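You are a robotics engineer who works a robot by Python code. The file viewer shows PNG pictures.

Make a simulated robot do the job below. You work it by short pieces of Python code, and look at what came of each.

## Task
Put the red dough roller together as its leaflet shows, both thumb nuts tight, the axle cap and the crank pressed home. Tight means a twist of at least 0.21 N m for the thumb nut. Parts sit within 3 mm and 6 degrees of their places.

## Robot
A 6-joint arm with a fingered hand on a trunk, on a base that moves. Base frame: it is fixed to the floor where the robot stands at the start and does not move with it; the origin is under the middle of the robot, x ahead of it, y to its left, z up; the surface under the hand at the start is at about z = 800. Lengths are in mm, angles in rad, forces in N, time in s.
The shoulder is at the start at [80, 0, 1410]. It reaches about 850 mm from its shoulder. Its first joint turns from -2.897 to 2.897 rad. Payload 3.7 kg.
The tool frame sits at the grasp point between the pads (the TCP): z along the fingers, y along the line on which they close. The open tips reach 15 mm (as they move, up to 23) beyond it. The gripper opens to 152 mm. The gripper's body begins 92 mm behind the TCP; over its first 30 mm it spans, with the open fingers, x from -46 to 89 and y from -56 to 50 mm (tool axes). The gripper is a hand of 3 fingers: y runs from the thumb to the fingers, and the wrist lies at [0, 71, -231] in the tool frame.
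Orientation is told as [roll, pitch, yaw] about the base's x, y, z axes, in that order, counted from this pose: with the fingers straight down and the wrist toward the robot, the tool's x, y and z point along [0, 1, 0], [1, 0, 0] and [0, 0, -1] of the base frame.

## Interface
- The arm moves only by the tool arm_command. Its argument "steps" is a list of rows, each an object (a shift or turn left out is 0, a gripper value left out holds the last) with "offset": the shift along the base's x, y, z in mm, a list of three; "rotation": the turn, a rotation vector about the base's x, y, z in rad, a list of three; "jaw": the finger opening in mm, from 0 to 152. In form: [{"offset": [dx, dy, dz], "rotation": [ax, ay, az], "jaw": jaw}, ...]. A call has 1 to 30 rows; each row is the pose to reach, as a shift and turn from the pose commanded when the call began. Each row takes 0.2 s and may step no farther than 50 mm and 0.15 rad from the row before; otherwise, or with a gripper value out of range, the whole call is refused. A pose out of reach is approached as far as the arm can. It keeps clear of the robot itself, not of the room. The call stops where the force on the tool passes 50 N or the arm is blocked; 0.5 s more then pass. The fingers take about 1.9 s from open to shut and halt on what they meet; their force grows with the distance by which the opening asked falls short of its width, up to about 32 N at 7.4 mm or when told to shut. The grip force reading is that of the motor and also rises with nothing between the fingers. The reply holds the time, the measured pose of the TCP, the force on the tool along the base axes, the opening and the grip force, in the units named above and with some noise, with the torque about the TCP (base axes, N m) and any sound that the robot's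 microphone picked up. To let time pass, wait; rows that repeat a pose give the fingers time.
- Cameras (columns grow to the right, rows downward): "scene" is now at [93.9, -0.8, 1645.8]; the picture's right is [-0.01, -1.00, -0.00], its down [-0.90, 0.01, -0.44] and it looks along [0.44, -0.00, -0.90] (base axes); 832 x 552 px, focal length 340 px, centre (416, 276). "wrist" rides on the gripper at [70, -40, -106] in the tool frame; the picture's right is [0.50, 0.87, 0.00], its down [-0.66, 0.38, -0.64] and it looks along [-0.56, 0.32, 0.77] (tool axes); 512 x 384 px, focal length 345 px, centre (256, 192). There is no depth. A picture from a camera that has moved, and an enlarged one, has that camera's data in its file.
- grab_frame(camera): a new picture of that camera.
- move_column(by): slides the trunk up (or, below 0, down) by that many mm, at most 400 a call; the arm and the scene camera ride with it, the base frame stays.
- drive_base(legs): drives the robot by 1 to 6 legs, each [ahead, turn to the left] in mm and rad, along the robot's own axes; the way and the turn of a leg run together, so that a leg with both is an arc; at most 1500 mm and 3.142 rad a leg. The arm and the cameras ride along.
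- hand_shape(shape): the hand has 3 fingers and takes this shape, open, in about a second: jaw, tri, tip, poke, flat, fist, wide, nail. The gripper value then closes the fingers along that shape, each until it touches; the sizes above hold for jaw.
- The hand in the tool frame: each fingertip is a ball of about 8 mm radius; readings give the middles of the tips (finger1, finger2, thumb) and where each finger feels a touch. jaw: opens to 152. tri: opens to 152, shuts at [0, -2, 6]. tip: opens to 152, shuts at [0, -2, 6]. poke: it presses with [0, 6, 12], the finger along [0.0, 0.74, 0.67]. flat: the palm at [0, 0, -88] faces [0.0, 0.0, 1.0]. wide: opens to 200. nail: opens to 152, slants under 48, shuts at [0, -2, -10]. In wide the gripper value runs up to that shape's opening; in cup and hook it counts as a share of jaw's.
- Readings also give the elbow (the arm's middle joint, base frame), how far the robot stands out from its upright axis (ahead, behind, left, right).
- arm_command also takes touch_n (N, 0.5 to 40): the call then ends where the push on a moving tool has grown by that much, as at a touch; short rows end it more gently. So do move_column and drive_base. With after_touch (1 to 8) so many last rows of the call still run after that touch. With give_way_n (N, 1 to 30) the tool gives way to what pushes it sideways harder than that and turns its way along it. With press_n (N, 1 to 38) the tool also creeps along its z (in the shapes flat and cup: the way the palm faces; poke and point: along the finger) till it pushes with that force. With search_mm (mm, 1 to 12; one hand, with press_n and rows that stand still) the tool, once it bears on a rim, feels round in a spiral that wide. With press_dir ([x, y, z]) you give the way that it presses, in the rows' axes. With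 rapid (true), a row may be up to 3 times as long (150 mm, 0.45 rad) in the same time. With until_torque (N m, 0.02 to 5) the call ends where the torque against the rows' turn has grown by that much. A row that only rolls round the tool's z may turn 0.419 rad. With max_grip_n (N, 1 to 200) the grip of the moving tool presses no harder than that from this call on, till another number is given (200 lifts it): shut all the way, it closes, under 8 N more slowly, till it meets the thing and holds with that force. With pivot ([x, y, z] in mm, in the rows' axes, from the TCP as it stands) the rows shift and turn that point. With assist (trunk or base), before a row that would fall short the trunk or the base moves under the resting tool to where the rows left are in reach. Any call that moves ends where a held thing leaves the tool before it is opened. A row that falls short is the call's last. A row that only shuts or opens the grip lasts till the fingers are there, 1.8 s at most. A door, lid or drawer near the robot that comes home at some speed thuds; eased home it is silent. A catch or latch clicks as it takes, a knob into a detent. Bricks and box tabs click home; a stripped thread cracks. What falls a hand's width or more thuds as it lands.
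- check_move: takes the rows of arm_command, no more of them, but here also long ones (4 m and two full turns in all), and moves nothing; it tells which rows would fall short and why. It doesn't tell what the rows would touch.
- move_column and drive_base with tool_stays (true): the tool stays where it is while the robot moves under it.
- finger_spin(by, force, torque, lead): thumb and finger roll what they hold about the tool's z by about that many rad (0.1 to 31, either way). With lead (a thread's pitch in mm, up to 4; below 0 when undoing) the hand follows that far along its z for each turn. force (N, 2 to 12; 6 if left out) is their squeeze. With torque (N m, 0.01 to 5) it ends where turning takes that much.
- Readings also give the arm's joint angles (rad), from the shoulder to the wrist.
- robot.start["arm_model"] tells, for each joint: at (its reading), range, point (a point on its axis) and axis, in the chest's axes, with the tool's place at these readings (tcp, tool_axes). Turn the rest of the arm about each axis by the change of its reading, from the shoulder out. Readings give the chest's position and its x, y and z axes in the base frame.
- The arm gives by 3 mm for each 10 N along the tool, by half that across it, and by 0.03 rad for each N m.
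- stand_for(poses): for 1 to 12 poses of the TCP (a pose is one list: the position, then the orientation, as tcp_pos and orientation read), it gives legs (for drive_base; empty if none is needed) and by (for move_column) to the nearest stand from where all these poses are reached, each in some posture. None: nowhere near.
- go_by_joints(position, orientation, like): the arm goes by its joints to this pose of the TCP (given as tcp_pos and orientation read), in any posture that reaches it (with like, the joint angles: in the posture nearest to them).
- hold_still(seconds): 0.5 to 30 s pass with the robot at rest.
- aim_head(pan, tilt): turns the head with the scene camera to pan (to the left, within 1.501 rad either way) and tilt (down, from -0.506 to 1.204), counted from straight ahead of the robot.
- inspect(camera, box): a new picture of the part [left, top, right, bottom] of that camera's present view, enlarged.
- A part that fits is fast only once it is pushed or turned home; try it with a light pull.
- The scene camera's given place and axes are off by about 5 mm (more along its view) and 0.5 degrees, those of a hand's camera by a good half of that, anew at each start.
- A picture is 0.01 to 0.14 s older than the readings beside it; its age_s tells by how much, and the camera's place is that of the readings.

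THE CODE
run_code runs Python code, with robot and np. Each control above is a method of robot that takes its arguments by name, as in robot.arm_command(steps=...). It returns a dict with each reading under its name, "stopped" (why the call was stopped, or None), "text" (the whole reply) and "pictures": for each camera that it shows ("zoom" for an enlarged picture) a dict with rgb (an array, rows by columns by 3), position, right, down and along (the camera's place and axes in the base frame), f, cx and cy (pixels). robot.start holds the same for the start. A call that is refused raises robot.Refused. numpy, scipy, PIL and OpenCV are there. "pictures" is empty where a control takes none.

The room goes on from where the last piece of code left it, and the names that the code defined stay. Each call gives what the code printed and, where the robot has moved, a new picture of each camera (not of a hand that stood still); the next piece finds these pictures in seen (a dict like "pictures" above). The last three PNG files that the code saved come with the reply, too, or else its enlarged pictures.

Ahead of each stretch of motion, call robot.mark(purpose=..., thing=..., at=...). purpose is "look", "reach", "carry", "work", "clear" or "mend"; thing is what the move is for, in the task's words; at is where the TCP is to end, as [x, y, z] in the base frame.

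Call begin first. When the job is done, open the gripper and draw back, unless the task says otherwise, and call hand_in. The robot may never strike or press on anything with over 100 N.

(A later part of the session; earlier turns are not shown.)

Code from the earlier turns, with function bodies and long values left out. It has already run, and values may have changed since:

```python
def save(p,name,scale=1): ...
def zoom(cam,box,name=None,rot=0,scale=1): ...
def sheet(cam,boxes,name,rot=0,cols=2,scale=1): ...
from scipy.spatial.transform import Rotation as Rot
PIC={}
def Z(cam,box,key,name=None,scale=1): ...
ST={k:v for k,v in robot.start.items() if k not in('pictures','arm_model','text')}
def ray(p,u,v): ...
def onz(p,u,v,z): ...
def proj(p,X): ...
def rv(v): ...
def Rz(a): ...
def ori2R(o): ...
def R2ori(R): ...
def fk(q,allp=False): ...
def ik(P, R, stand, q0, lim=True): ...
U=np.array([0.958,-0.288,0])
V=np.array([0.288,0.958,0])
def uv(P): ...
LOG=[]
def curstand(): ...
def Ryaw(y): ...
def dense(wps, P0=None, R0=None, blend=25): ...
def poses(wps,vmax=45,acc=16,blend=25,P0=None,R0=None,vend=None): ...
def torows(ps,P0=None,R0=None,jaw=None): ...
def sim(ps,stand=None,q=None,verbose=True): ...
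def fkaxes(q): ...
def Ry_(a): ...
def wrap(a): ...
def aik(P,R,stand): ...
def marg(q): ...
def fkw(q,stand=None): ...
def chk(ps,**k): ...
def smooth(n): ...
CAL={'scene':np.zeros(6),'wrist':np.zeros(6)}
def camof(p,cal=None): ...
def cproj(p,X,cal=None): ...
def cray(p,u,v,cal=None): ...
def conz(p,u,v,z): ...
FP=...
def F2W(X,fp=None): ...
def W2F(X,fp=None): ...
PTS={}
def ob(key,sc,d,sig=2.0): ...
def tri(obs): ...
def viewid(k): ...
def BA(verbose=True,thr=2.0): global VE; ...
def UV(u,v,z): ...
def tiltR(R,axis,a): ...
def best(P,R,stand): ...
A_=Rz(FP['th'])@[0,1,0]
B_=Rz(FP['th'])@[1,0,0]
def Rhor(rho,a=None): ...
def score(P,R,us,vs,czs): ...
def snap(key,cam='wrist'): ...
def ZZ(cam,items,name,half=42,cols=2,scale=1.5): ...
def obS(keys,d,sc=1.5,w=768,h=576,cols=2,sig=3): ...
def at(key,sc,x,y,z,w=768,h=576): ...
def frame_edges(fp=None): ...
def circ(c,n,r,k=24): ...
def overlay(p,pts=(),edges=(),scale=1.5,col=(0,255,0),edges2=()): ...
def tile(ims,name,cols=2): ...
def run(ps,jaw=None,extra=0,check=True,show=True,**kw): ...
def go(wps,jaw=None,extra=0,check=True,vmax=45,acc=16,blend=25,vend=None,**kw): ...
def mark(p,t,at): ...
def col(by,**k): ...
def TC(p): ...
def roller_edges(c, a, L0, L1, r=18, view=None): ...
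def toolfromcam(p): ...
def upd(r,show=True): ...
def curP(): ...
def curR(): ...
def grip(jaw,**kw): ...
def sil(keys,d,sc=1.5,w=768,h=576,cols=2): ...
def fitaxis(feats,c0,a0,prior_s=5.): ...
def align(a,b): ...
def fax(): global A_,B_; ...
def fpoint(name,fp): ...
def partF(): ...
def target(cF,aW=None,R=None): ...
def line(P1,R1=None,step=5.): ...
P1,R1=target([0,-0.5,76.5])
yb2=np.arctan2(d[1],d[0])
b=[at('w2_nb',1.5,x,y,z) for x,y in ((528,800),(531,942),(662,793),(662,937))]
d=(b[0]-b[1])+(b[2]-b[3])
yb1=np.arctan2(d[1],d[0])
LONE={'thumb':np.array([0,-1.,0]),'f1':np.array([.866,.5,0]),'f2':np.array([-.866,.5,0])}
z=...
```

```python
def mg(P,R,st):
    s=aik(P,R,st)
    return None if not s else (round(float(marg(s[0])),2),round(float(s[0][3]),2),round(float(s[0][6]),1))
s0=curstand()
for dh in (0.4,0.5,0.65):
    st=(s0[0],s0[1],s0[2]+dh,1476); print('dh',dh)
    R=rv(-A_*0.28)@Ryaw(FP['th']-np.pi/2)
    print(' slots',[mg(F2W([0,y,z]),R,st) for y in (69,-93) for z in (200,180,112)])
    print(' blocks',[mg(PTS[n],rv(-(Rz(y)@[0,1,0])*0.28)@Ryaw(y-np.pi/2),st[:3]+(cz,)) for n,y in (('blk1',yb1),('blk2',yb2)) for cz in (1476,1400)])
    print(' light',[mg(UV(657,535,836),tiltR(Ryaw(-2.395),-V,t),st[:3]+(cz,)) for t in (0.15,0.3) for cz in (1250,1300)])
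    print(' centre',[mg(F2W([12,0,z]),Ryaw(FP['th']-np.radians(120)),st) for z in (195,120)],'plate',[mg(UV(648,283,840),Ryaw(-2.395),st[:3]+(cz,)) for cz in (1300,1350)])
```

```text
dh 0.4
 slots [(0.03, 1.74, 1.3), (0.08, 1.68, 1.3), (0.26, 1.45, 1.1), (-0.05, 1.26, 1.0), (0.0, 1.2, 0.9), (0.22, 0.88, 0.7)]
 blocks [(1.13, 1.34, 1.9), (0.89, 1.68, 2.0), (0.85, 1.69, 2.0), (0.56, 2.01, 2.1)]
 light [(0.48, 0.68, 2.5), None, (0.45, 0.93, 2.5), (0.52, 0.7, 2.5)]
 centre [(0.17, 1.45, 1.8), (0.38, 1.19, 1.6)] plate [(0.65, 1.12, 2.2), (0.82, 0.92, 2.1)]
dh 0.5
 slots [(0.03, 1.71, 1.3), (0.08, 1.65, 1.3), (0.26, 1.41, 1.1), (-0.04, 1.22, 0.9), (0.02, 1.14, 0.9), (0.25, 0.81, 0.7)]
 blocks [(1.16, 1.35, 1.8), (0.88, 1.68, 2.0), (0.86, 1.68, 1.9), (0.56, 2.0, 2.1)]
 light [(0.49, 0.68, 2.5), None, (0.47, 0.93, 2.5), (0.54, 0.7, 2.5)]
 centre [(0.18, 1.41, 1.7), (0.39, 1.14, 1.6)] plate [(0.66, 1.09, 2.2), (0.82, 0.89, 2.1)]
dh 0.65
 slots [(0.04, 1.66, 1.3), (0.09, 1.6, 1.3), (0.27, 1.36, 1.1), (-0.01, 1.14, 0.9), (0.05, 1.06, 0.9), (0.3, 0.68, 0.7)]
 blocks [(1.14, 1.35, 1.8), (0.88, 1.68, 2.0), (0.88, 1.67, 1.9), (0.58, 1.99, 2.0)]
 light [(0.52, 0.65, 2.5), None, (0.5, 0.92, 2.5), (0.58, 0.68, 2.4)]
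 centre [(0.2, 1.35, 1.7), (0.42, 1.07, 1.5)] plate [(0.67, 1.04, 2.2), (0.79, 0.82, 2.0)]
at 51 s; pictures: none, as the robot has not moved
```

```python
mark('clear','dark roller',curP()+[0,0,120])
rows=[{'offset':[0,0,-1.0]},{'offset':[0,0,-1.5]},{'offset':[0,0,-1.5],'jaw':76.}]+[{'offset':[0,0,-1.5],'jaw':76.}]*3
r=upd(robot.arm_command(steps=rows)); print(ST['fingertips'])
p=snap('W11'); c=F2W([0,0,79.2]); o=camof(p)[0]
overlay(p,[],frame_edges(),2,edges2=roller_edges(c,A_,-69.3,69.3,18,o)).save('a.png')
```

```text
t 53.2 stop: None | P [ 447.4 -207.2  888. ] ori [ 0.028 -0.051 -2.59 ] F [0.4, 0.1, 0.1] T [0.01, 0.03, 0.04] w 76.9 gf 0.0
    {'mean force': [-0.27, -0.06, 0.18], "joints allow a turn about the tool's z of": [1.222, -4.712]}
[[40.6, 22.7, 4.9], [-40.7, 23.0, 6.2], [-0.1, -47.8, 6.0]]
at 53 s; pictures: scene, wrist, a.png
```

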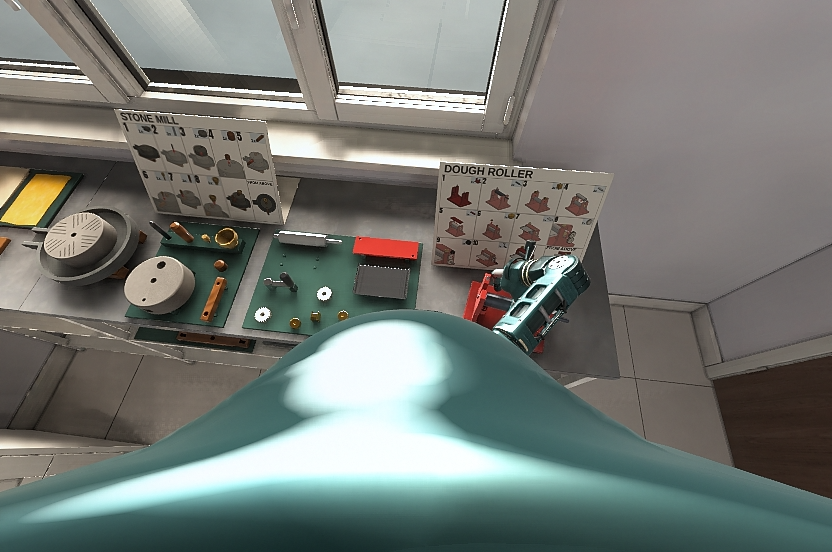

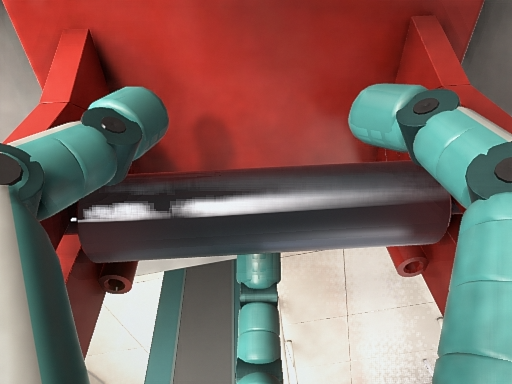

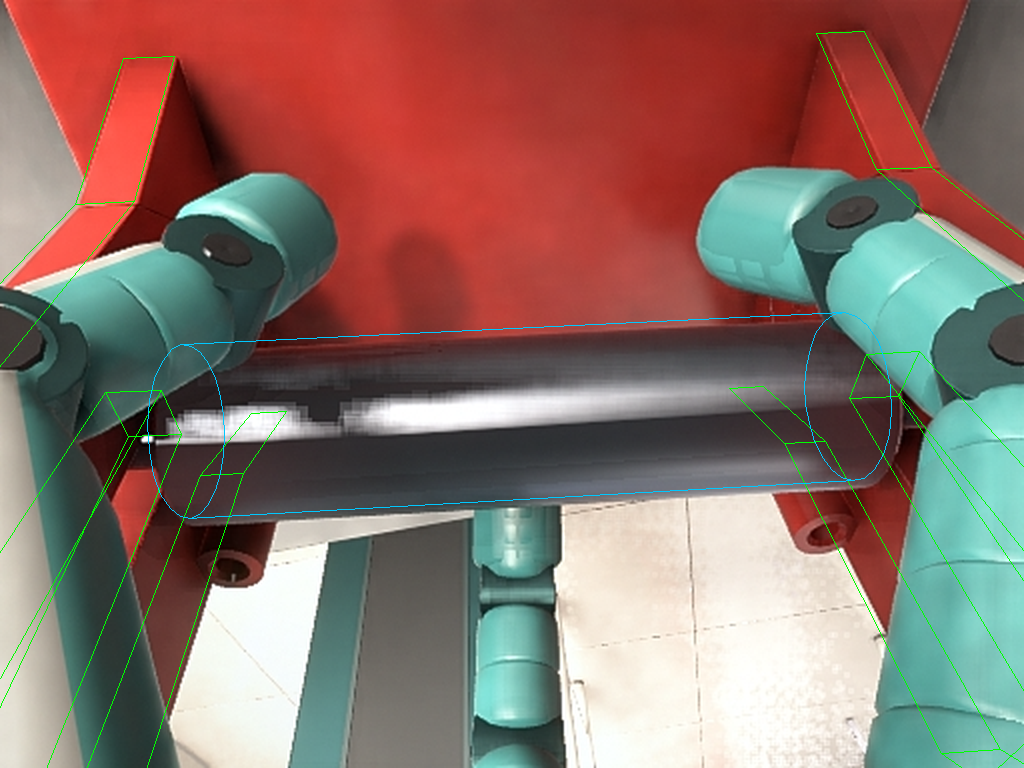

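```python
ZZ('wrist',{'w11_L':(112,250),'w11_R':(415,235),'w11_La':(150,185),'w11_Ra':(385,165)},'a.png',half=55)
ZZ('wrist',{'w11_fL':(70,65),'w11_fR':(435,52)},'b.png',half=55)
p=Z('scene',[462,262,542,315],'s11'); o=camof(p)[0]
overlay(p,[],frame_edges(),1.5,edges2=roller_edges(c,A_,-69.3,69.3,18,o)+roller_edges(c,A_,-139,89,5.9,o)).save('c.png')
```

```text
at 53 s; pictures: a.png, b.png, c.png
```

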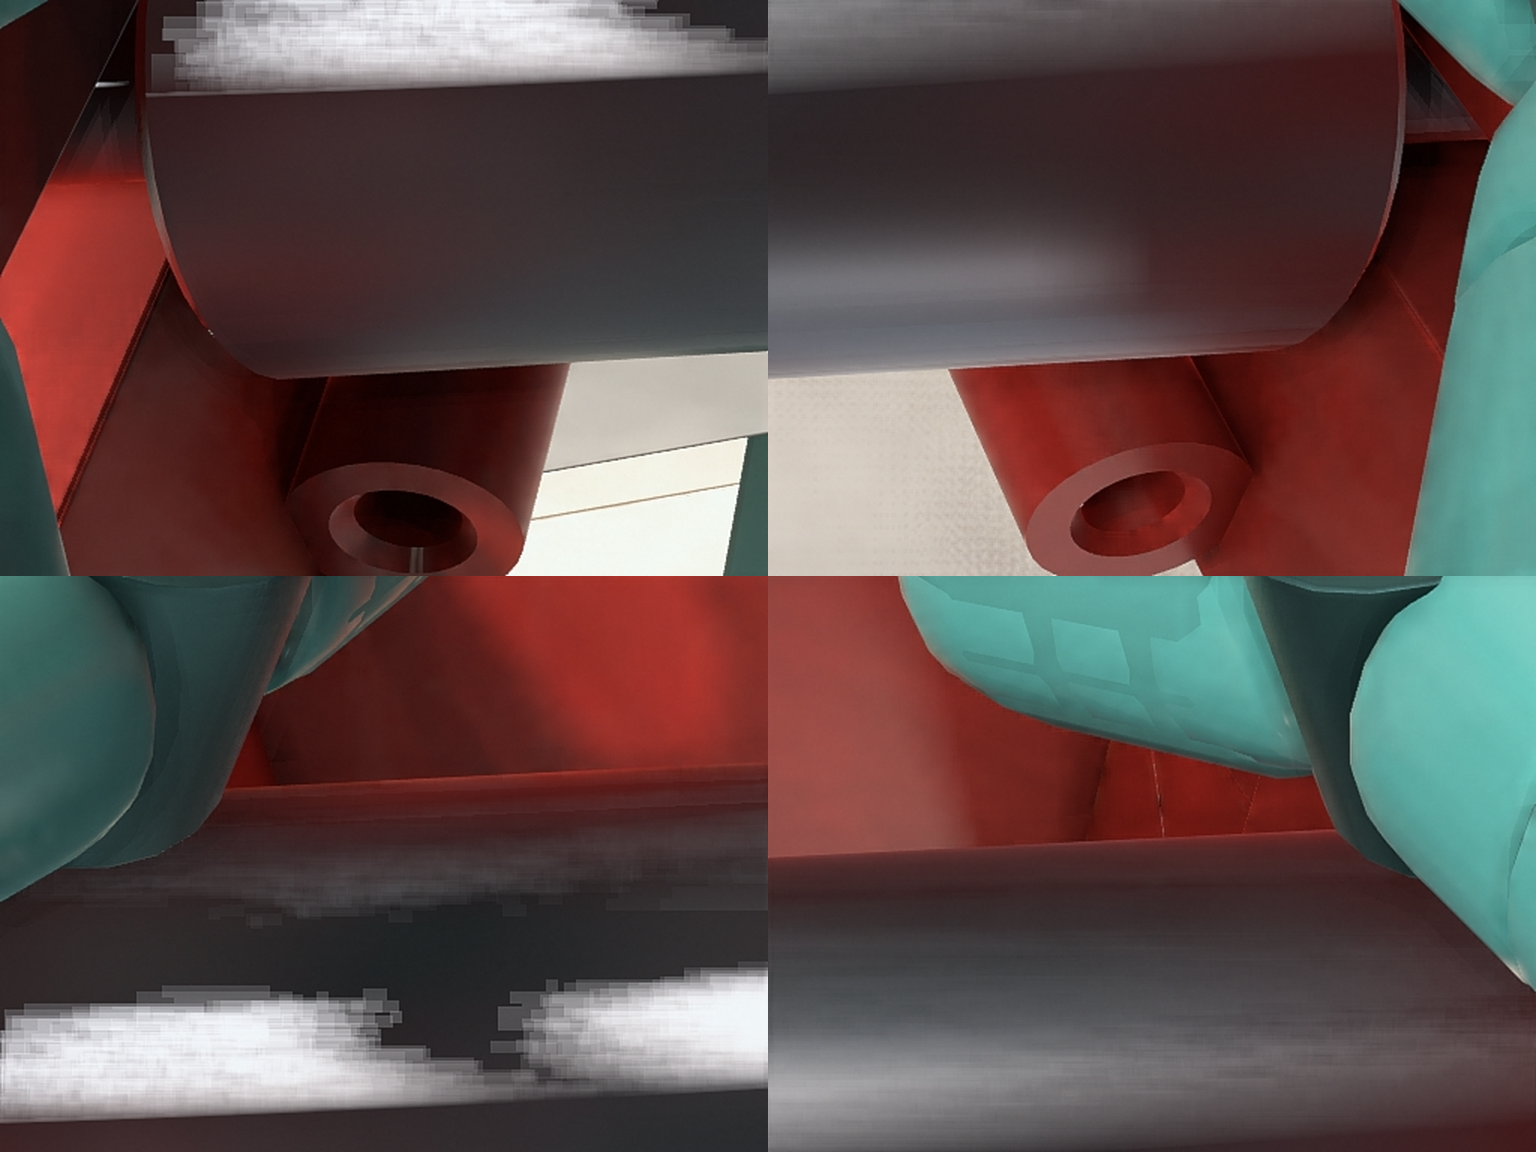

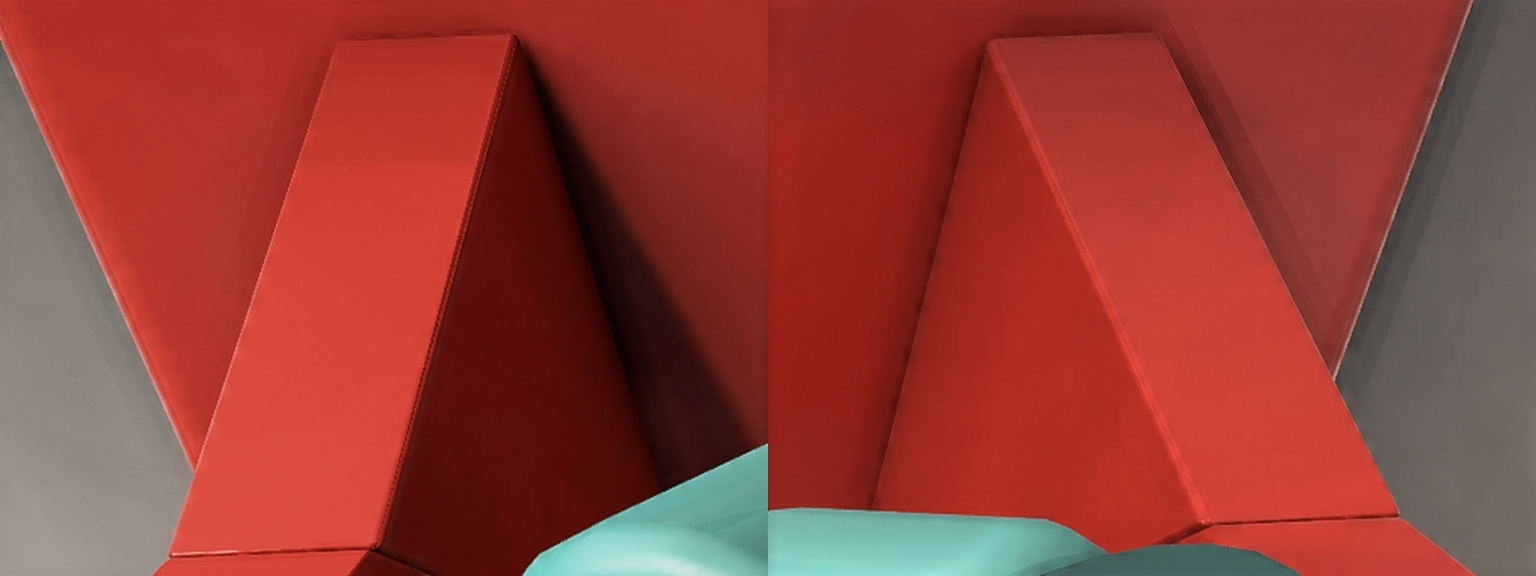

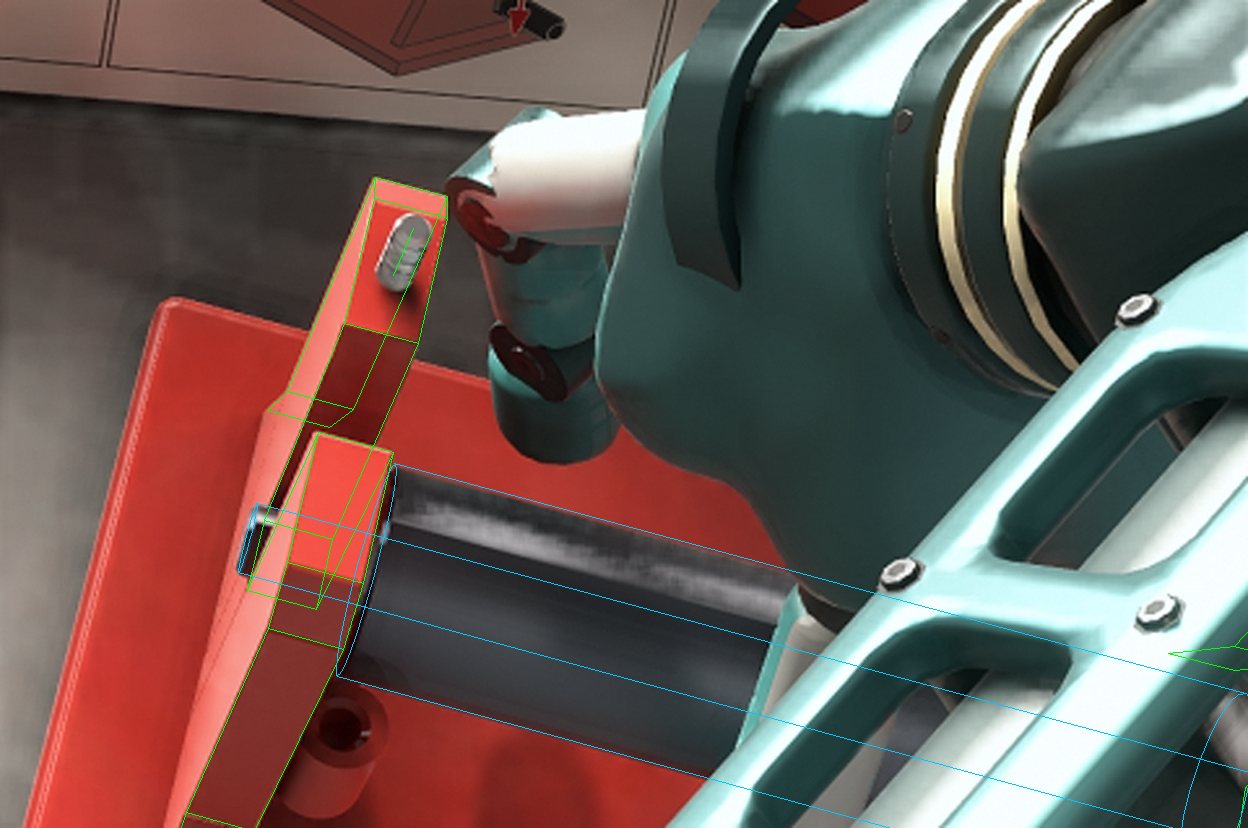

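```python
obS(['w11_fL','w11_fR'],[('F.L.foot.o.f',(336,41)),('F.L.foot.i.f',(517,35)),('F.L.knee.o.f',(169,558)),('F.L.knee.i.f',(379,547)),('F.R.foot.i.f',(987,40)),('F.R.foot.o.f',(1160,32)),('F.R.knee.i.f',(1203,524)),('F.R.knee.o.f',(1399,516))],sig=3)
obS(['w11_L','w11_R'],[('F.L.sock',(404,533)),('F.R.sock',(1141,513))],sig=3)
BA(); fax()
print([ (k,v) for k,v in VE.items() if k[0]=='wrist'])
def viewcal(p):
    v=(p['cam'],)+tuple(np.round(p['position'],0)); return {p['cam']:CAL[p['cam']]+VE.get(v,np.zeros(6))}
_cray=cray
def sil(keys,d,sc=1.5,w=768,h=576,cols=2):
    out=[]
    for it in d:
        x,y=it[-1]; i=int(y//h)*cols+int(x//w); p=PIC[keys[i]]; out.append(it[:-1]+(cray(p,(x%w)/sc,(y%h)/sc,viewcal(p)),))
    return out
fe=sil(['w11_L','w11_R','w11_La','w11_Ra'],[('sil',18,.1,(290,379)),('sil',18,.1,(760,351)),('sil',18,.1,(780,378)),('sil',18,.1,(1270,348)),('sil',18,.1,(240,787)),('sil',18,.1,(760,763)),('sil',18,.1,(780,857)),('sil',18,.1,(1320,830)),('rim',69,18,.3,(135,80)),('rim',-69,18,.3,(1406,90))])
c,a=fitaxis(fe,F2W([0,0,79.2]),A_); print(W2F(c),a@Rz(FP['th']))
```

```text
cal {'scene': array([ 2.505, -0.067,  2.182, -4.56 , -5.034, -3.909]), 'wrist': array([-1.179, -1.627, -1.639, -2.912, -4.372,  1.936])} sd [1.224 1.381 1.823 1.463 1.353 1.36  0.53  1.31  1.548 1.129 1.379 1.023]
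{'x': (432.5, 0.4), 'y': (-200.4, 0.4), 'z': (808.3, 2.1), 'th': (-0.479, 0.001), 'yi': (75.1, 0.1), 't': (11.6, 0.1), 'hb': (12.2, 0.5), 'H': (144.4, 0.6), 's': (6.4, 0.1), 'zs': (73.1, 0.6), 'wp': (39.7, 0.1), 'c1': (7.8, 0.1), 'c1z': (7.9, 0.2), 'c2': (3.1, 0.1), 'wf': (55.7, 0.2), 'zk': (54.3, 0.5), 'xs': (19.8, 0.2), 'ys': (81.2, 0.2), 'zst': (160.9, 0.7), 'xk': (-31.8, 0.2), 'yk': (68.3, 0.2), 'zsk': (90.2, 0.6), 'c2z': (5.8, 0.3)}
rms 0.5189719566067136 [('s1_frame', 'F.L.top.i.n', array([ 3.2, -0.9]))]
[(('wrist', np.float64(492.0), np.float64(-206.0), np.float64(1167.0)), array([ 0.071,  0.051,  0.026, -0.368,  0.521, -0.001])), (('wrist', np.float64(519.0), np.float64(-243.0), np.float64(1106.0)), array([ 0.317,  0.361, -0.411, -1.426,  0.789,  0.305])), (('wrist', np.float64(521.0), np.float64(-240.0), np.float64(994.0)), array([-0.504, -0.175,  0.37 ,  0.249, -1.315,  0.181])), (('wrist', np.float64(623.0), np.float64(286.0), np.float64(1167.0)), array([-0.15 , -0.039, -0.029,  0.017, -1.058,  0.022])), (('wrist', np.float64(717.0), np.float64(276.0), np.float64(1168.0)), array([ 0.229, -0.127,  0.035,  0.822,  1.301,  0.061])), (('wrist', np.float64(718.0), np.float64(271.0), np.float64(1168.0)), array([-0.144,  0.016, -0.122, -0.164, -1.231, -0.213])), (('wrist', np.float64(790.0), np.float64(322.0), np.float64(1007.0)), array([ 0.074, -0.056,  0.098,  0.507,  0.533, -0.237]))]
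res [-0.2 -0.7  0.1 -0.9  0.1 -1.1 -0.4 -0.4  1.3  1.4 -0.  -0.   0.   0.   0.   0. ] sd [0.192 0.25  0.177 0.004 0.004]
[-0.674 -0.219 79.475] [0.002 1.    0.002]
at 53 s; pictures: none, as the robot has not moved
```

```python
import inspect as _i
def blockpose(c,yaw,t,lone='thumb',dz=-6.5,off=12):
    yb=Rz(yaw)@[0,1,0]; R=rv(-yb*t)@Ryaw(yaw-{'thumb':np.pi/2,'f1':np.radians(150)}[lone])
    return c+[0,0,dz]-R@(LONE[lone]*off+[0,0,6]),R
Pb,Rb=blockpose(PTS['blk1'],yb1,0.3); print(uv(Pb))
P0=curP();R0=curR()
wps=[(P0+[0,0,125],R0),(UV(440,200,985),rv(-V*0.25)@Ryaw(np.radians(-120))),(Pb+[0,0,85],Rb),(Pb+[0,0,42],Rb)]
ps=poses(wps,vmax=45,acc=14,vend=8,blend=30); print(len(ps))
print([mg(P,R,curstand())[0] for P,R in ps])
print([W2F(P).round(0) for P,R in ps[:9]])
```

```text
[409.082 430.628 836.924]
19
[0.43, 0.35, 0.23, 0.12, 0.11, 0.13, 0.16, 0.22, 0.29, 0.37, 0.42, 0.47, 0.53, 0.61, 0.69, 0.78, 0.88, 0.91, 0.93]
[array([16.,  1., 93.]), array([ 16.,   1., 120.]), array([ 16.,   1., 159.]), array([ 13.,  11., 199.]), array([ -2.,  50., 199.]), array([-17.,  90., 195.]), array([-33., 130., 191.]), array([-48., 169., 186.]), array([-63., 209., 182.])]
at 53 s; pictures: none, as the robot has not moved
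```

```python
_torows=torows
def torows(ps,P0=None,R0=None,jaw=None):
    if isinstance(jaw,tuple):
        rows=_torows(ps,P0,R0,None)
        for r_ in rows[jaw[0]:]: r_['jaw']=float(jaw[1])
        return rows
    return _torows(ps,P0,R0,jaw)
mark('reach','brass block',Pb)
run(ps,jaw=(4,56))
print(ST['fingertips'],ST['chest position'])
def box_edges(c,R,h):
    V_=[np.array(c)+R@(np.array(h)*[sx,sy,sz]) for sx in(-1,1) for sy in(-1,1) for sz in(-1,1)]
    return [(V_[i],V_[j]) for i in range(8) for j in range(i+1,8) if bin(i^j).count('1')==1]
BH=26.4
def block_edges(top,R):
    c=np.array(top)-R@[0,0,BH/2]
    return box_edges(c+R@[0,8.25,0],R,[11,1.75,BH/2])+box_edges(c-R@[0,8.25,0],R,[11,1.75,BH/2])+box_edges(c,R,[6,6.5,BH/2])
p=snap('W12'); uv_=cproj(p,PTS['blk1']-[0,0,12])[0]
q=Z('wrist',[uv_[0]-70,uv_[1]-52,uv_[0]+70,uv_[1]+52],'w12_b'); tile([overlay(q,[],[],1.5),overlay(q,[PTS['blk1']],block_edges(PTS['blk1'],Rz(yb1)),1.5)],'a.png')
p=Z('scene',[455,262,575,342],'s12'); c=F2W([0,0,79.3]); o=camof(p)[0]
overlay(p,[],[],1.5).save('b.png')
```

```text
t 57.4 stop: None | P [515.4 295.1 876.7] ori [ 0.302  0.001 -1.819] F [1.0, -0.3, -0.3] T [0.02, 0.03, -0.02] w 55.0 gf 0.0
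    {"joints allow a turn about the tool's z of": [0.524, -2.269]}
[[31.5, 17.4, 5.9], [-31.3, 18.1, 5.9], [-0.4, -36.1, 5.7]] [81.8, 113.8, 1460.1]
at 58 s; pictures: scene, wrist, a.png, b.png
```

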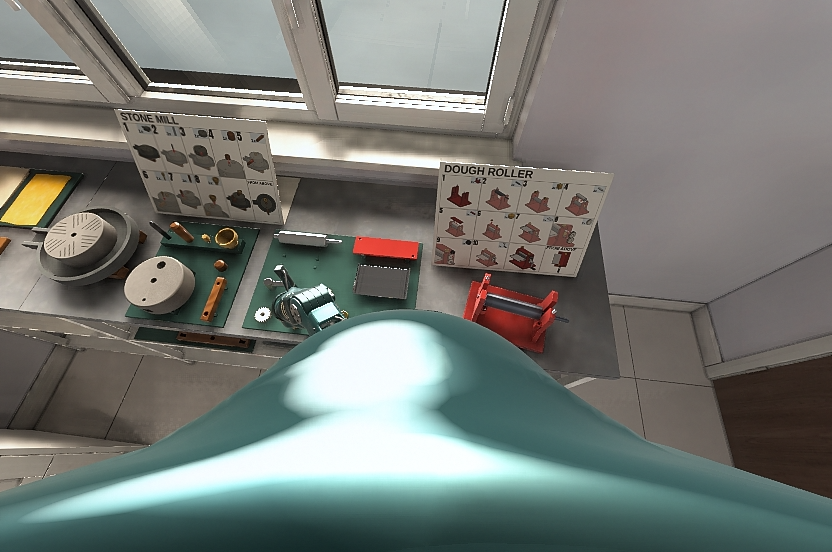

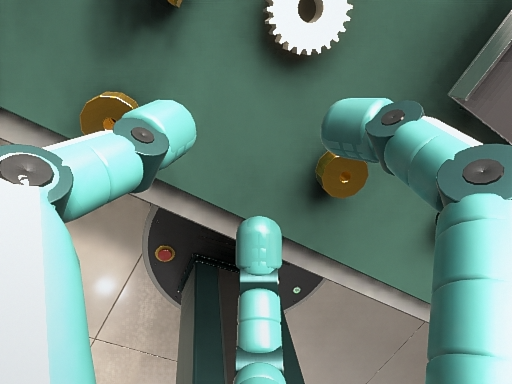

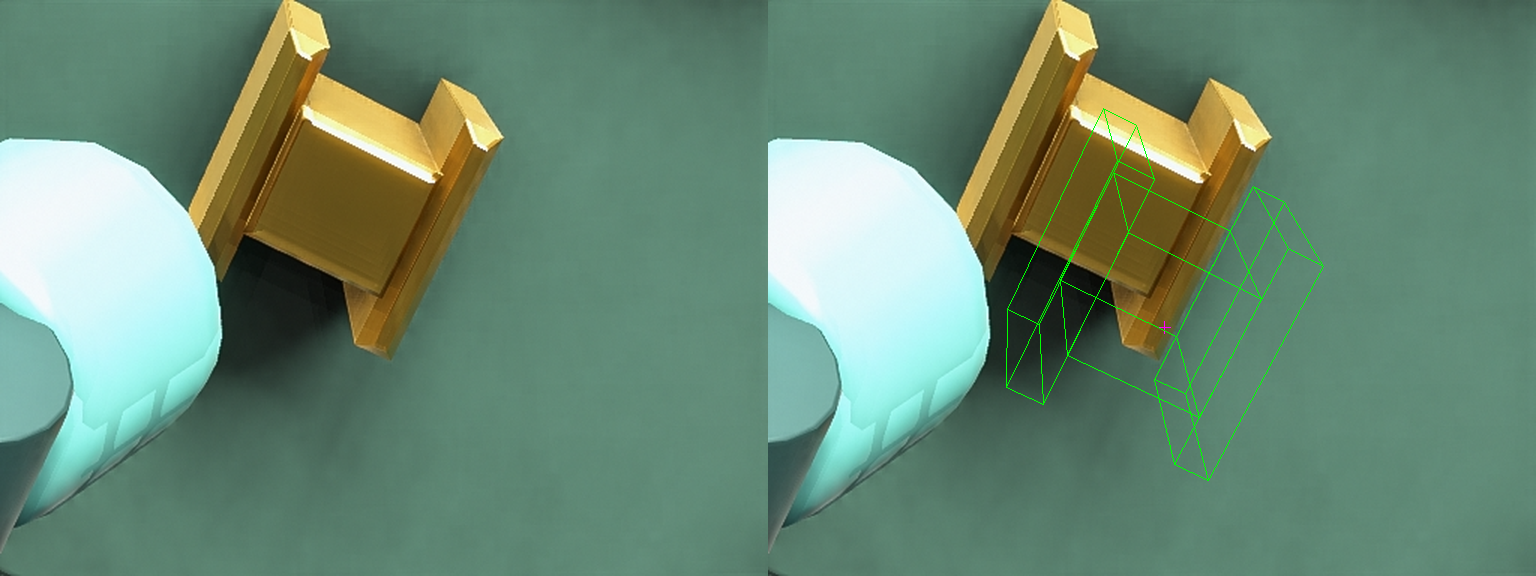

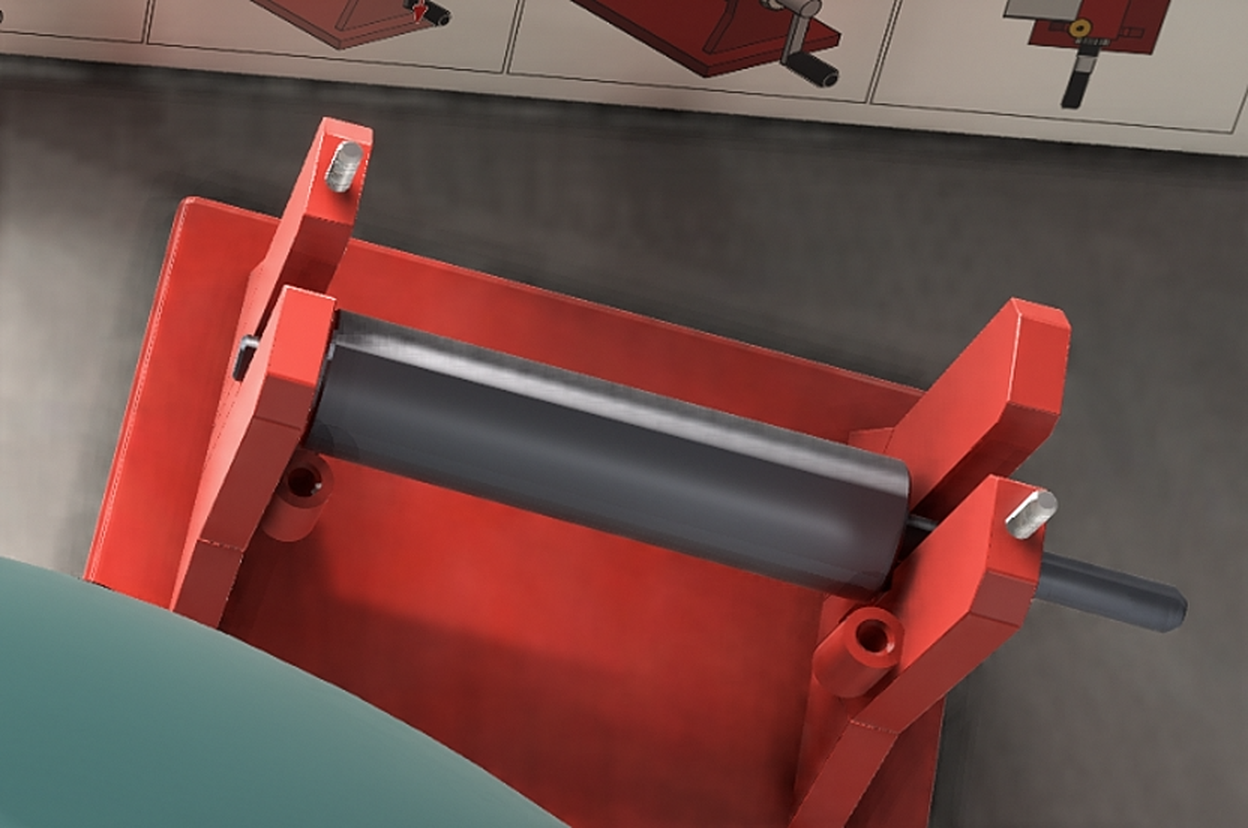

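```python
print(uv_,LOG[-1]['text'])
p=snap('W12b'); overlay(p,PTS.values(),[],2).save('a.png')
tile([overlay(PIC['W12'],PTS.values(),[],1.5),overlay(dict(seen['wrist'],cam='wrist'),[],[],1.5)],'b.png')
p=Z('scene',[240,255,380,348],'s12b'); overlay(p,PTS.values(),[],1.5).save('c.png')
print(PIC['W12']['position'],PIC['W12']['age_s'],PIC['w12_b']['position'],PIC['W12b']['position'],PIC['w12_b']['f'],PIC['w12_b']['cx'],PIC['w12_b']['cy'])
```

```text
[226.635 127.836] time_s: 57.4
tcp_pos: [518.2, 292.9, 875.9]
orientation: [0.301, 0.001, -1.82]
contact_force: [1.0, -0.3, -0.3]
wrist_torque: [0.02, 0.03, -0.02]
gripper_width: 55.0
grip_force: 0.0
shape: jaw
fingertips: [[31.5, 17.4, 5.9], [-31.3, 18.1, 5.9], [-0.4, -36.1, 5.7]]
joint angles: [-0.661, 0.03, 0.0, 1.588, 0.408, -0.97, 2.072]
elbow: [199.5, 120.8, 1119.4]
joints allow a turn about the tool's z of: [0.524, -2.269]
trunk travel left (down, up): [-820.0, 20.0]
robot x, y, heading: [77.0, 115.7, -0.179]
stands out: [453.0, 268.0, 333.0, 304.0]
chest position: [81.8, 113.8, 1460.1]
chest axes: [[0.9835, -0.181, -0.0001], [0.181, 0.9835, -0.0001], [0.0001, 0.0001, 1.0]]
head pan, tilt: [-0.009, 1.114]
[559.5 325.  998.9] 0.04 [559.5 325.  999. ] [559.3 324.9 999.1] 1261.0 365.7 429.7
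at 58 s; pictures: a.png, b.png, c.png
```

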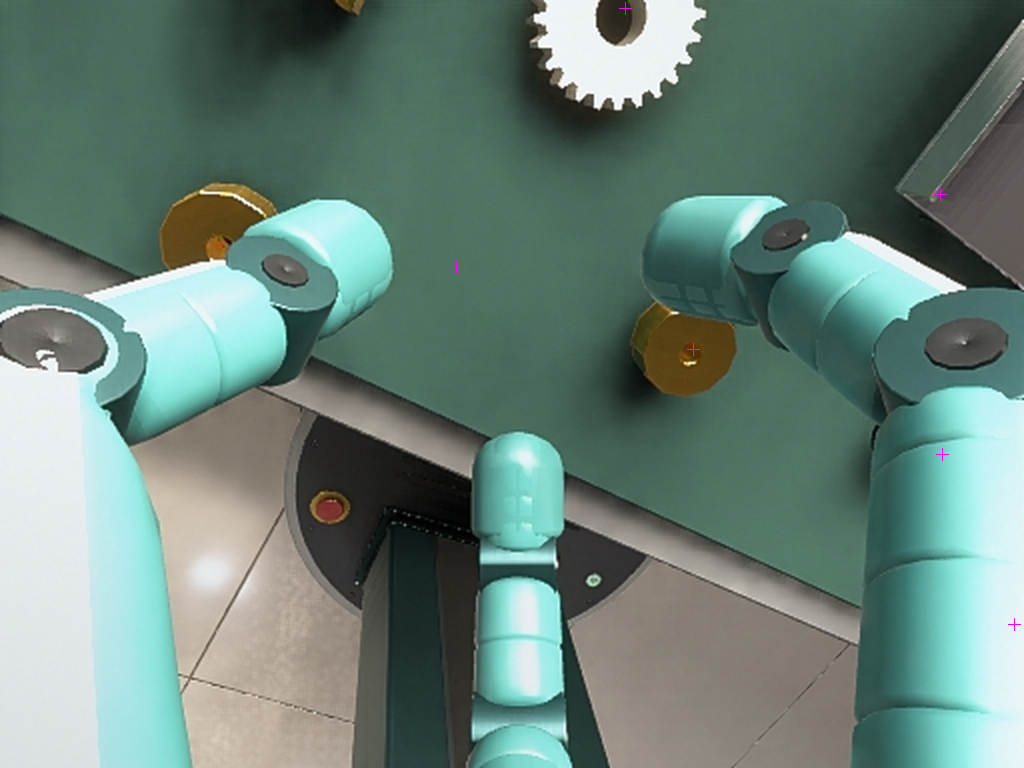

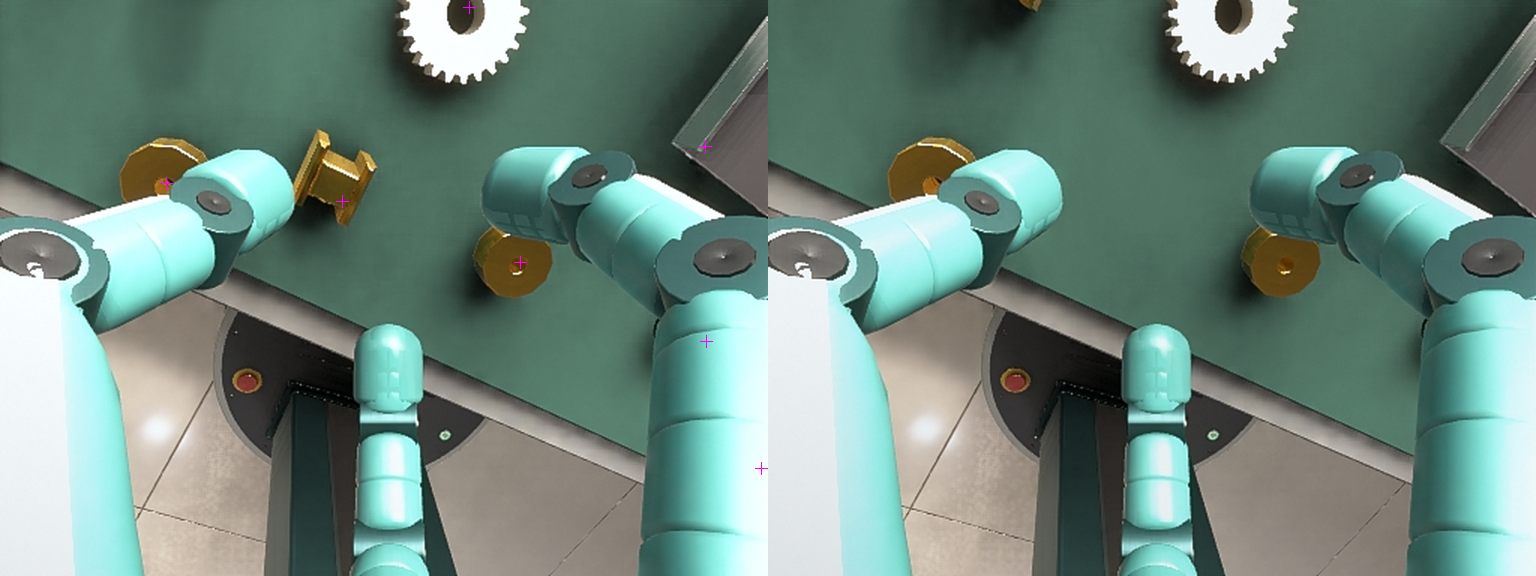

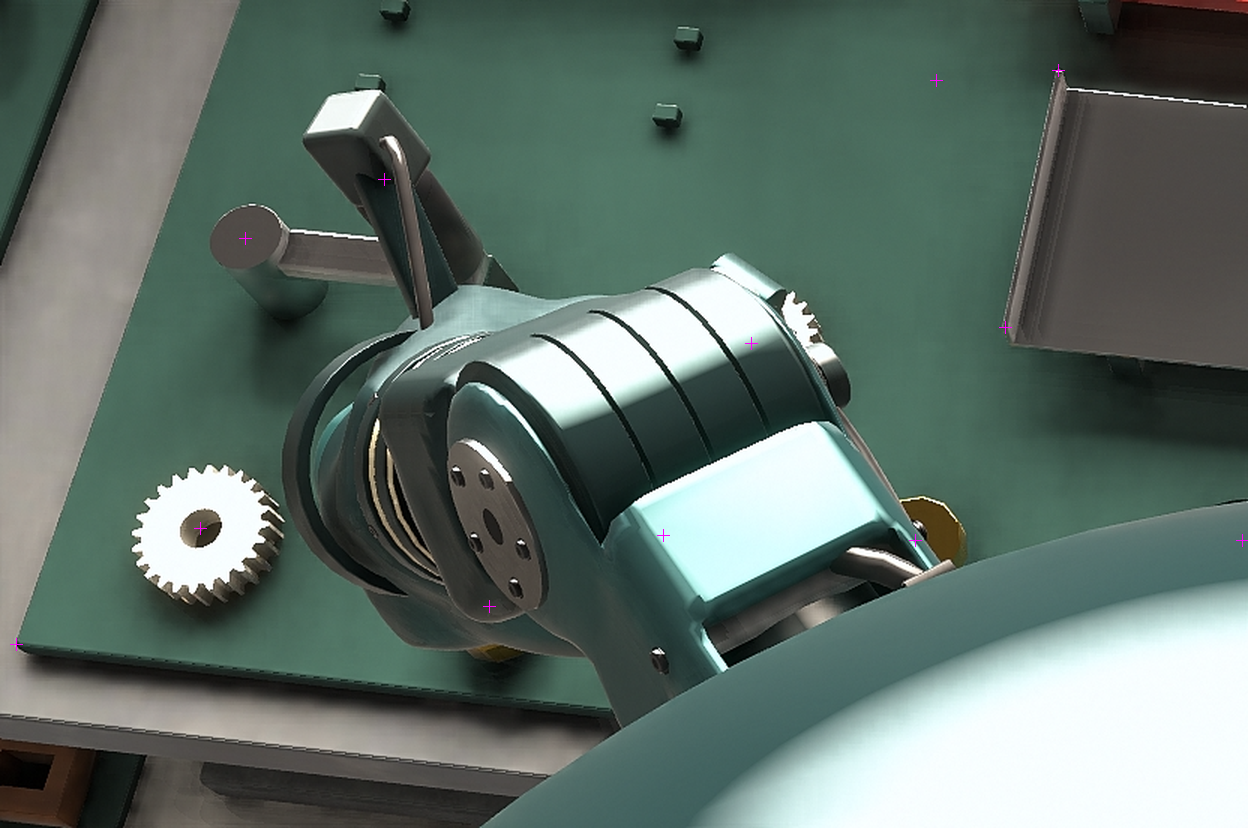

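```python
q=Z('wrist',[130,0,220,60],'w12_c'); save(q,'a.png',2)
for z in (811,825,837): print(uv(conz(PIC['W12b'],178,6,z)))
for k,px in (('gear2',(310.5,10)),('nut2',(345,178)),('nut1',(109,124))): print(k,uv(conz(PIC['W12b'],*px,PTS[k][2]))-uv(PTS[k]))
print(uv(conz(PIC['w12_b'],342/1.5,205/1.5,837.3)),uv(PTS['blk1']))
print([l.get('text') for l in LOG[-2:-1]])
```

```text
[447.28 488.5  811.  ]
[446.994 487.466 825.   ]
[446.748 486.579 837.   ]
gear2 [-2.486 -0.454  0.   ]
nut2 [-2.064 -0.354  0.   ]
nut1 [-1.361  0.41   0.   ]
[417.252 451.893 837.3  ] [410.311 442.7   837.692]
["time_s: 53.2\ntcp_pos: [448.9, -207.3, 888.1]\norientation: [0.028, -0.048, -2.59]\ncontact_force: [0.4, 0.1, 0.1]\nmean force: [-0.27, -0.06, 0.18]\nwrist_torque: [0.01, 0.03, 0.04]\ngripper_width: 76.9\ngrip_force: 0.0\nshape: jaw\nfingertips: [[40.6, 22.7, 4.9], [-40.7, 23.0, 6.2], [-0.1, -47.8, 6.0]]\njoint angles: [0.775, 0.333, 0.0, 1.264, 0.646, -1.532, 1.618]\nelbow: [242.6, -19.8, 1148.4]\njoints allow a turn about the tool's z of: [1.222, -4.712]\ntrunk travel left (down, up): [-820.0, 20.0]\nrobot x, y, heading: [77.0, 115.7, -0.179]\nstands out: [528.0, 268.0, 304.0, 346.0]\nchest position: [81.4, 114.5, 1459.9]\nchest axes: [[0.9835, -0.181, -0.0001], [0.181, 0.9835, 0.0001], [0.0001, -0.0001, 1.0]]\nhead pan, tilt: [-0.009, 1.114]"]
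at 58 s; pictures: a.png
```

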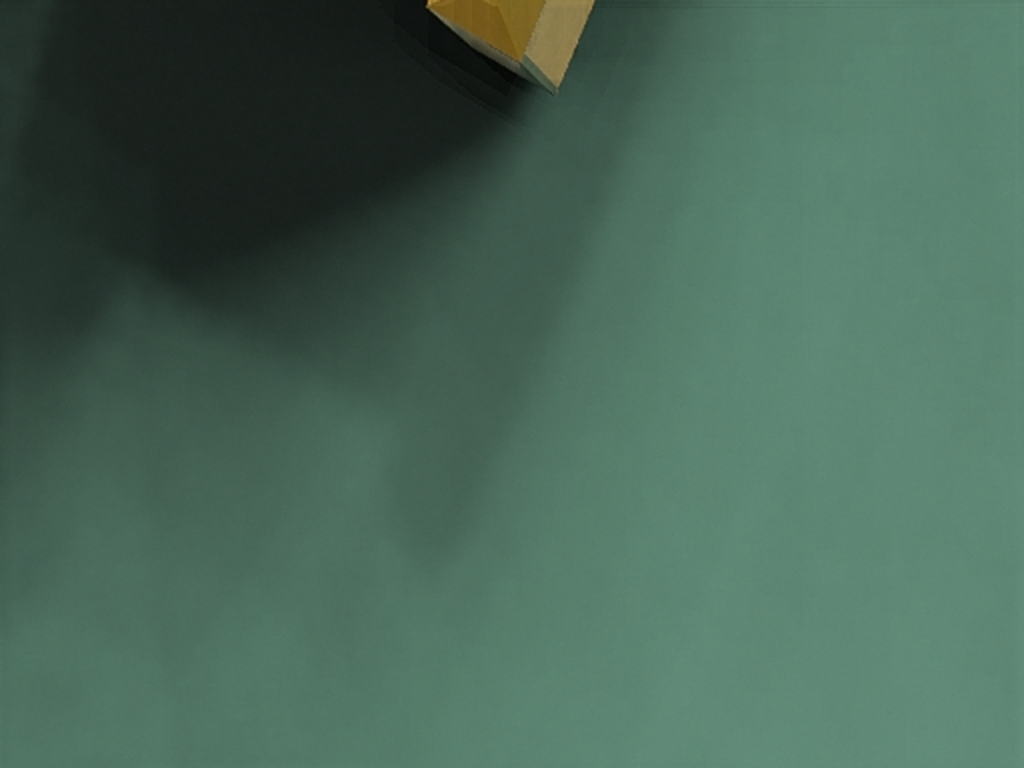

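```python
est=UV(459.5,496,837.5)
Pb,Rb=blockpose(est,yb1,0.3)
mark('mend','brass block',Pb)
go([(Pb+[0,0,42]-U*6,Rb)],vmax=20,acc=8,vend=6)
p=snap('W13'); uv_=cproj(p,est-[0,0,12])[0]
q=Z('wrist',[uv_[0]-70,max(0,uv_[1]-52),uv_[0]+70,max(0,uv_[1]-52)+104],'w13_b'); tile([overlay(q,[],[],1.5),overlay(q,[est],block_edges(est,Rz(yb1)),1.5)],'a.png')
```

```text
t 59.4 stop: None | P [571.3 333.3 879.1] ori [ 0.301  0.    -1.813] F [-0.7, -0.6, -0.9] T [-0.02, 0.0, 0.01] w 55.0 gf 0.1
    {"joints allow a turn about the tool's z of": [0.524, -5.411]}
at 59 s; pictures: scene, wrist, a.png
```

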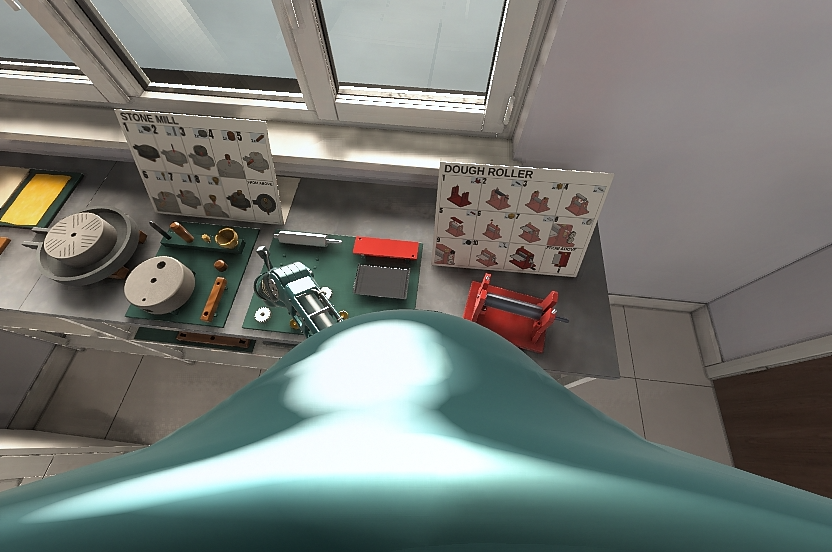

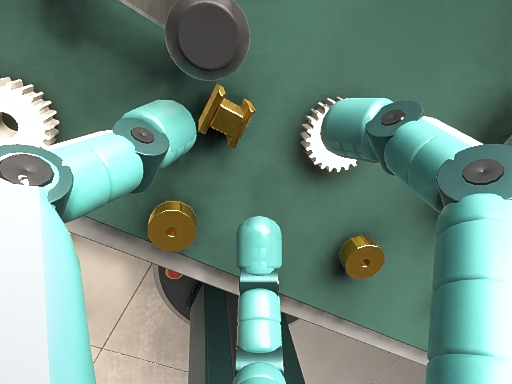

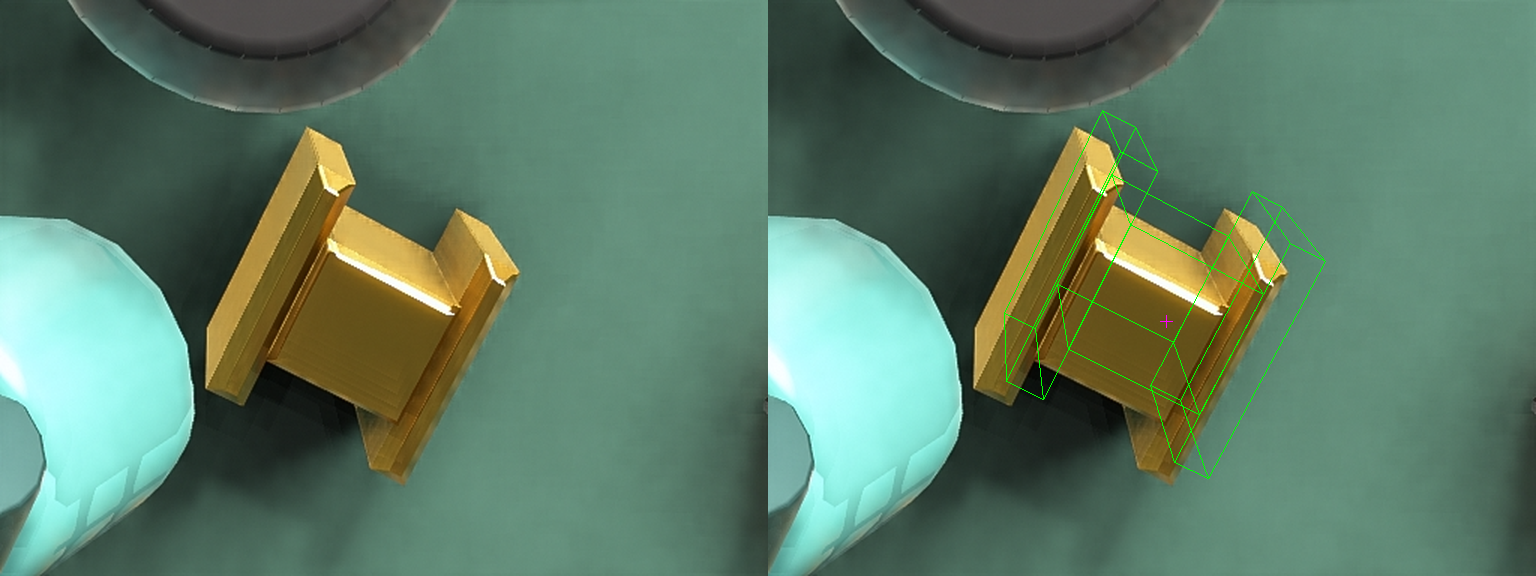

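```python
q=PIC['w13_b']; zt=837.5
c1=conz(q,364/1.5,333/1.5,zt)
e1=conz(q,308/1.5,127/1.5,zt-25)-conz(q,206/1.5,328/1.5,zt-25); e2=conz(q,519/1.5,273/1.5,zt-1.5)-conz(q,402/1.5,486/1.5,zt-1.5)
print(uv(c1),np.arctan2(e1[1],e1[0]),np.arctan2(e2[1],e2[0]),np.linalg.norm(e1),np.linalg.norm(e2))
hd=conz(PIC['W13'],207,33,PTS['handle'][2]); print(uv(hd),uv(PTS['handle']))
for k,px in (('nut2',(364,261)),('nut1',(171,232))): print(k,uv(conz(PIC['W13'],*px,PTS[k][2]))-uv(PTS[k]))
yb=np.arctan2(*(e1+e2)[1::-1])
Pb,Rb=blockpose(c1,yb,0.3)
for nm,t in (('tip',(0,-36,6)),('dist',(0,-43,-17)),('knee',(0,-56,-48))):
    X=Pb+Rb@np.array(t); print(nm,uv(X),np.linalg.norm((X-hd)[:2]))
print([uv(Pb+Rb@np.array(t)) for t in ST['fingertips']])
overlay(q,[c1],block_edges(c1,Rz(yb)),1.5).save('a.png')
```

```text
[457.498 498.448 837.5  ] -0.2663058845515476 -0.2586899917538944 21.954977178968072 21.9190566392457
[486.182 526.033 905.143] [487.261 525.437 905.143]
nut2 [-0.426  2.475  0.   ]
nut1 [-1.677  0.63   0.   ]
tip [456.789 522.446 831.   ] 29.600538590875026
dist [449.786 529.245 852.973] 36.5247003700108
knee [440.242 541.973 882.588] 48.6102334494263
[array([488.428, 469.939, 840.404]), array([428.458, 467.467, 821.846]), array([456.316, 522.532, 831.168])]
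at 59 s; pictures: a.png
```

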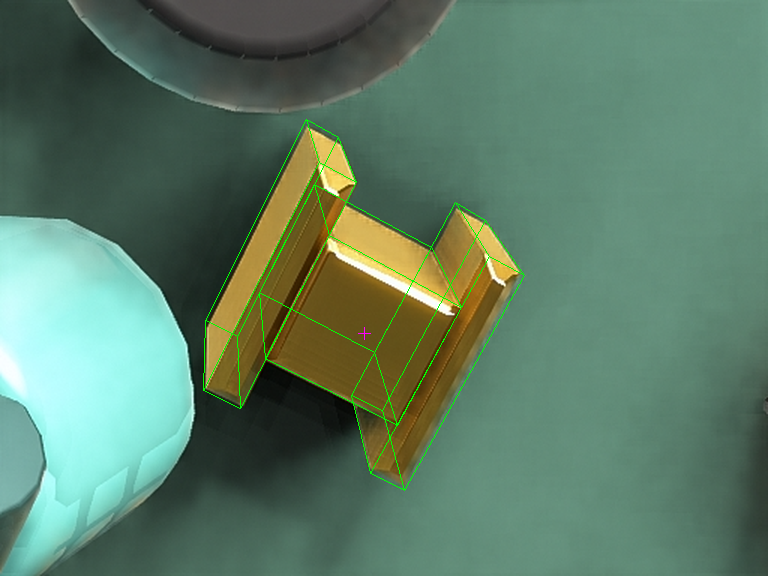

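```python
mark('reach','brass block',Pb)
go([(Pb+[0,0,25],Rb),(Pb+[0,0,0.5],Rb)],vmax=12,acc=6,vend=3,blend=10)
print('err',(curP()-Pb)@Rz(yb))
p=snap('W14'); uv_=cproj(p,c1-[0,0,12])[0]
q=Z('wrist',[uv_[0]-100,uv_[1]-75,uv_[0]+100,uv_[1]+75],'w14_b'); tile([overlay(q,[],[],1.5),overlay(q,[c1],block_edges(c1,Rz(yb)),1.5)],'a.png')
```

```text
t 61.0 stop: None | P [578.5 334.7 836.7] ori [ 0.301 -0.002 -1.838] F [-0.1, 0.2, -0.1] T [0.03, 0.0, 0.02] w 55.0 gf 0.1
    {"joints allow a turn about the tool's z of": [0.524, -1.396]}
err [ 1.719  0.834 -0.029]
at 61 s; pictures: scene, wrist, a.png
```

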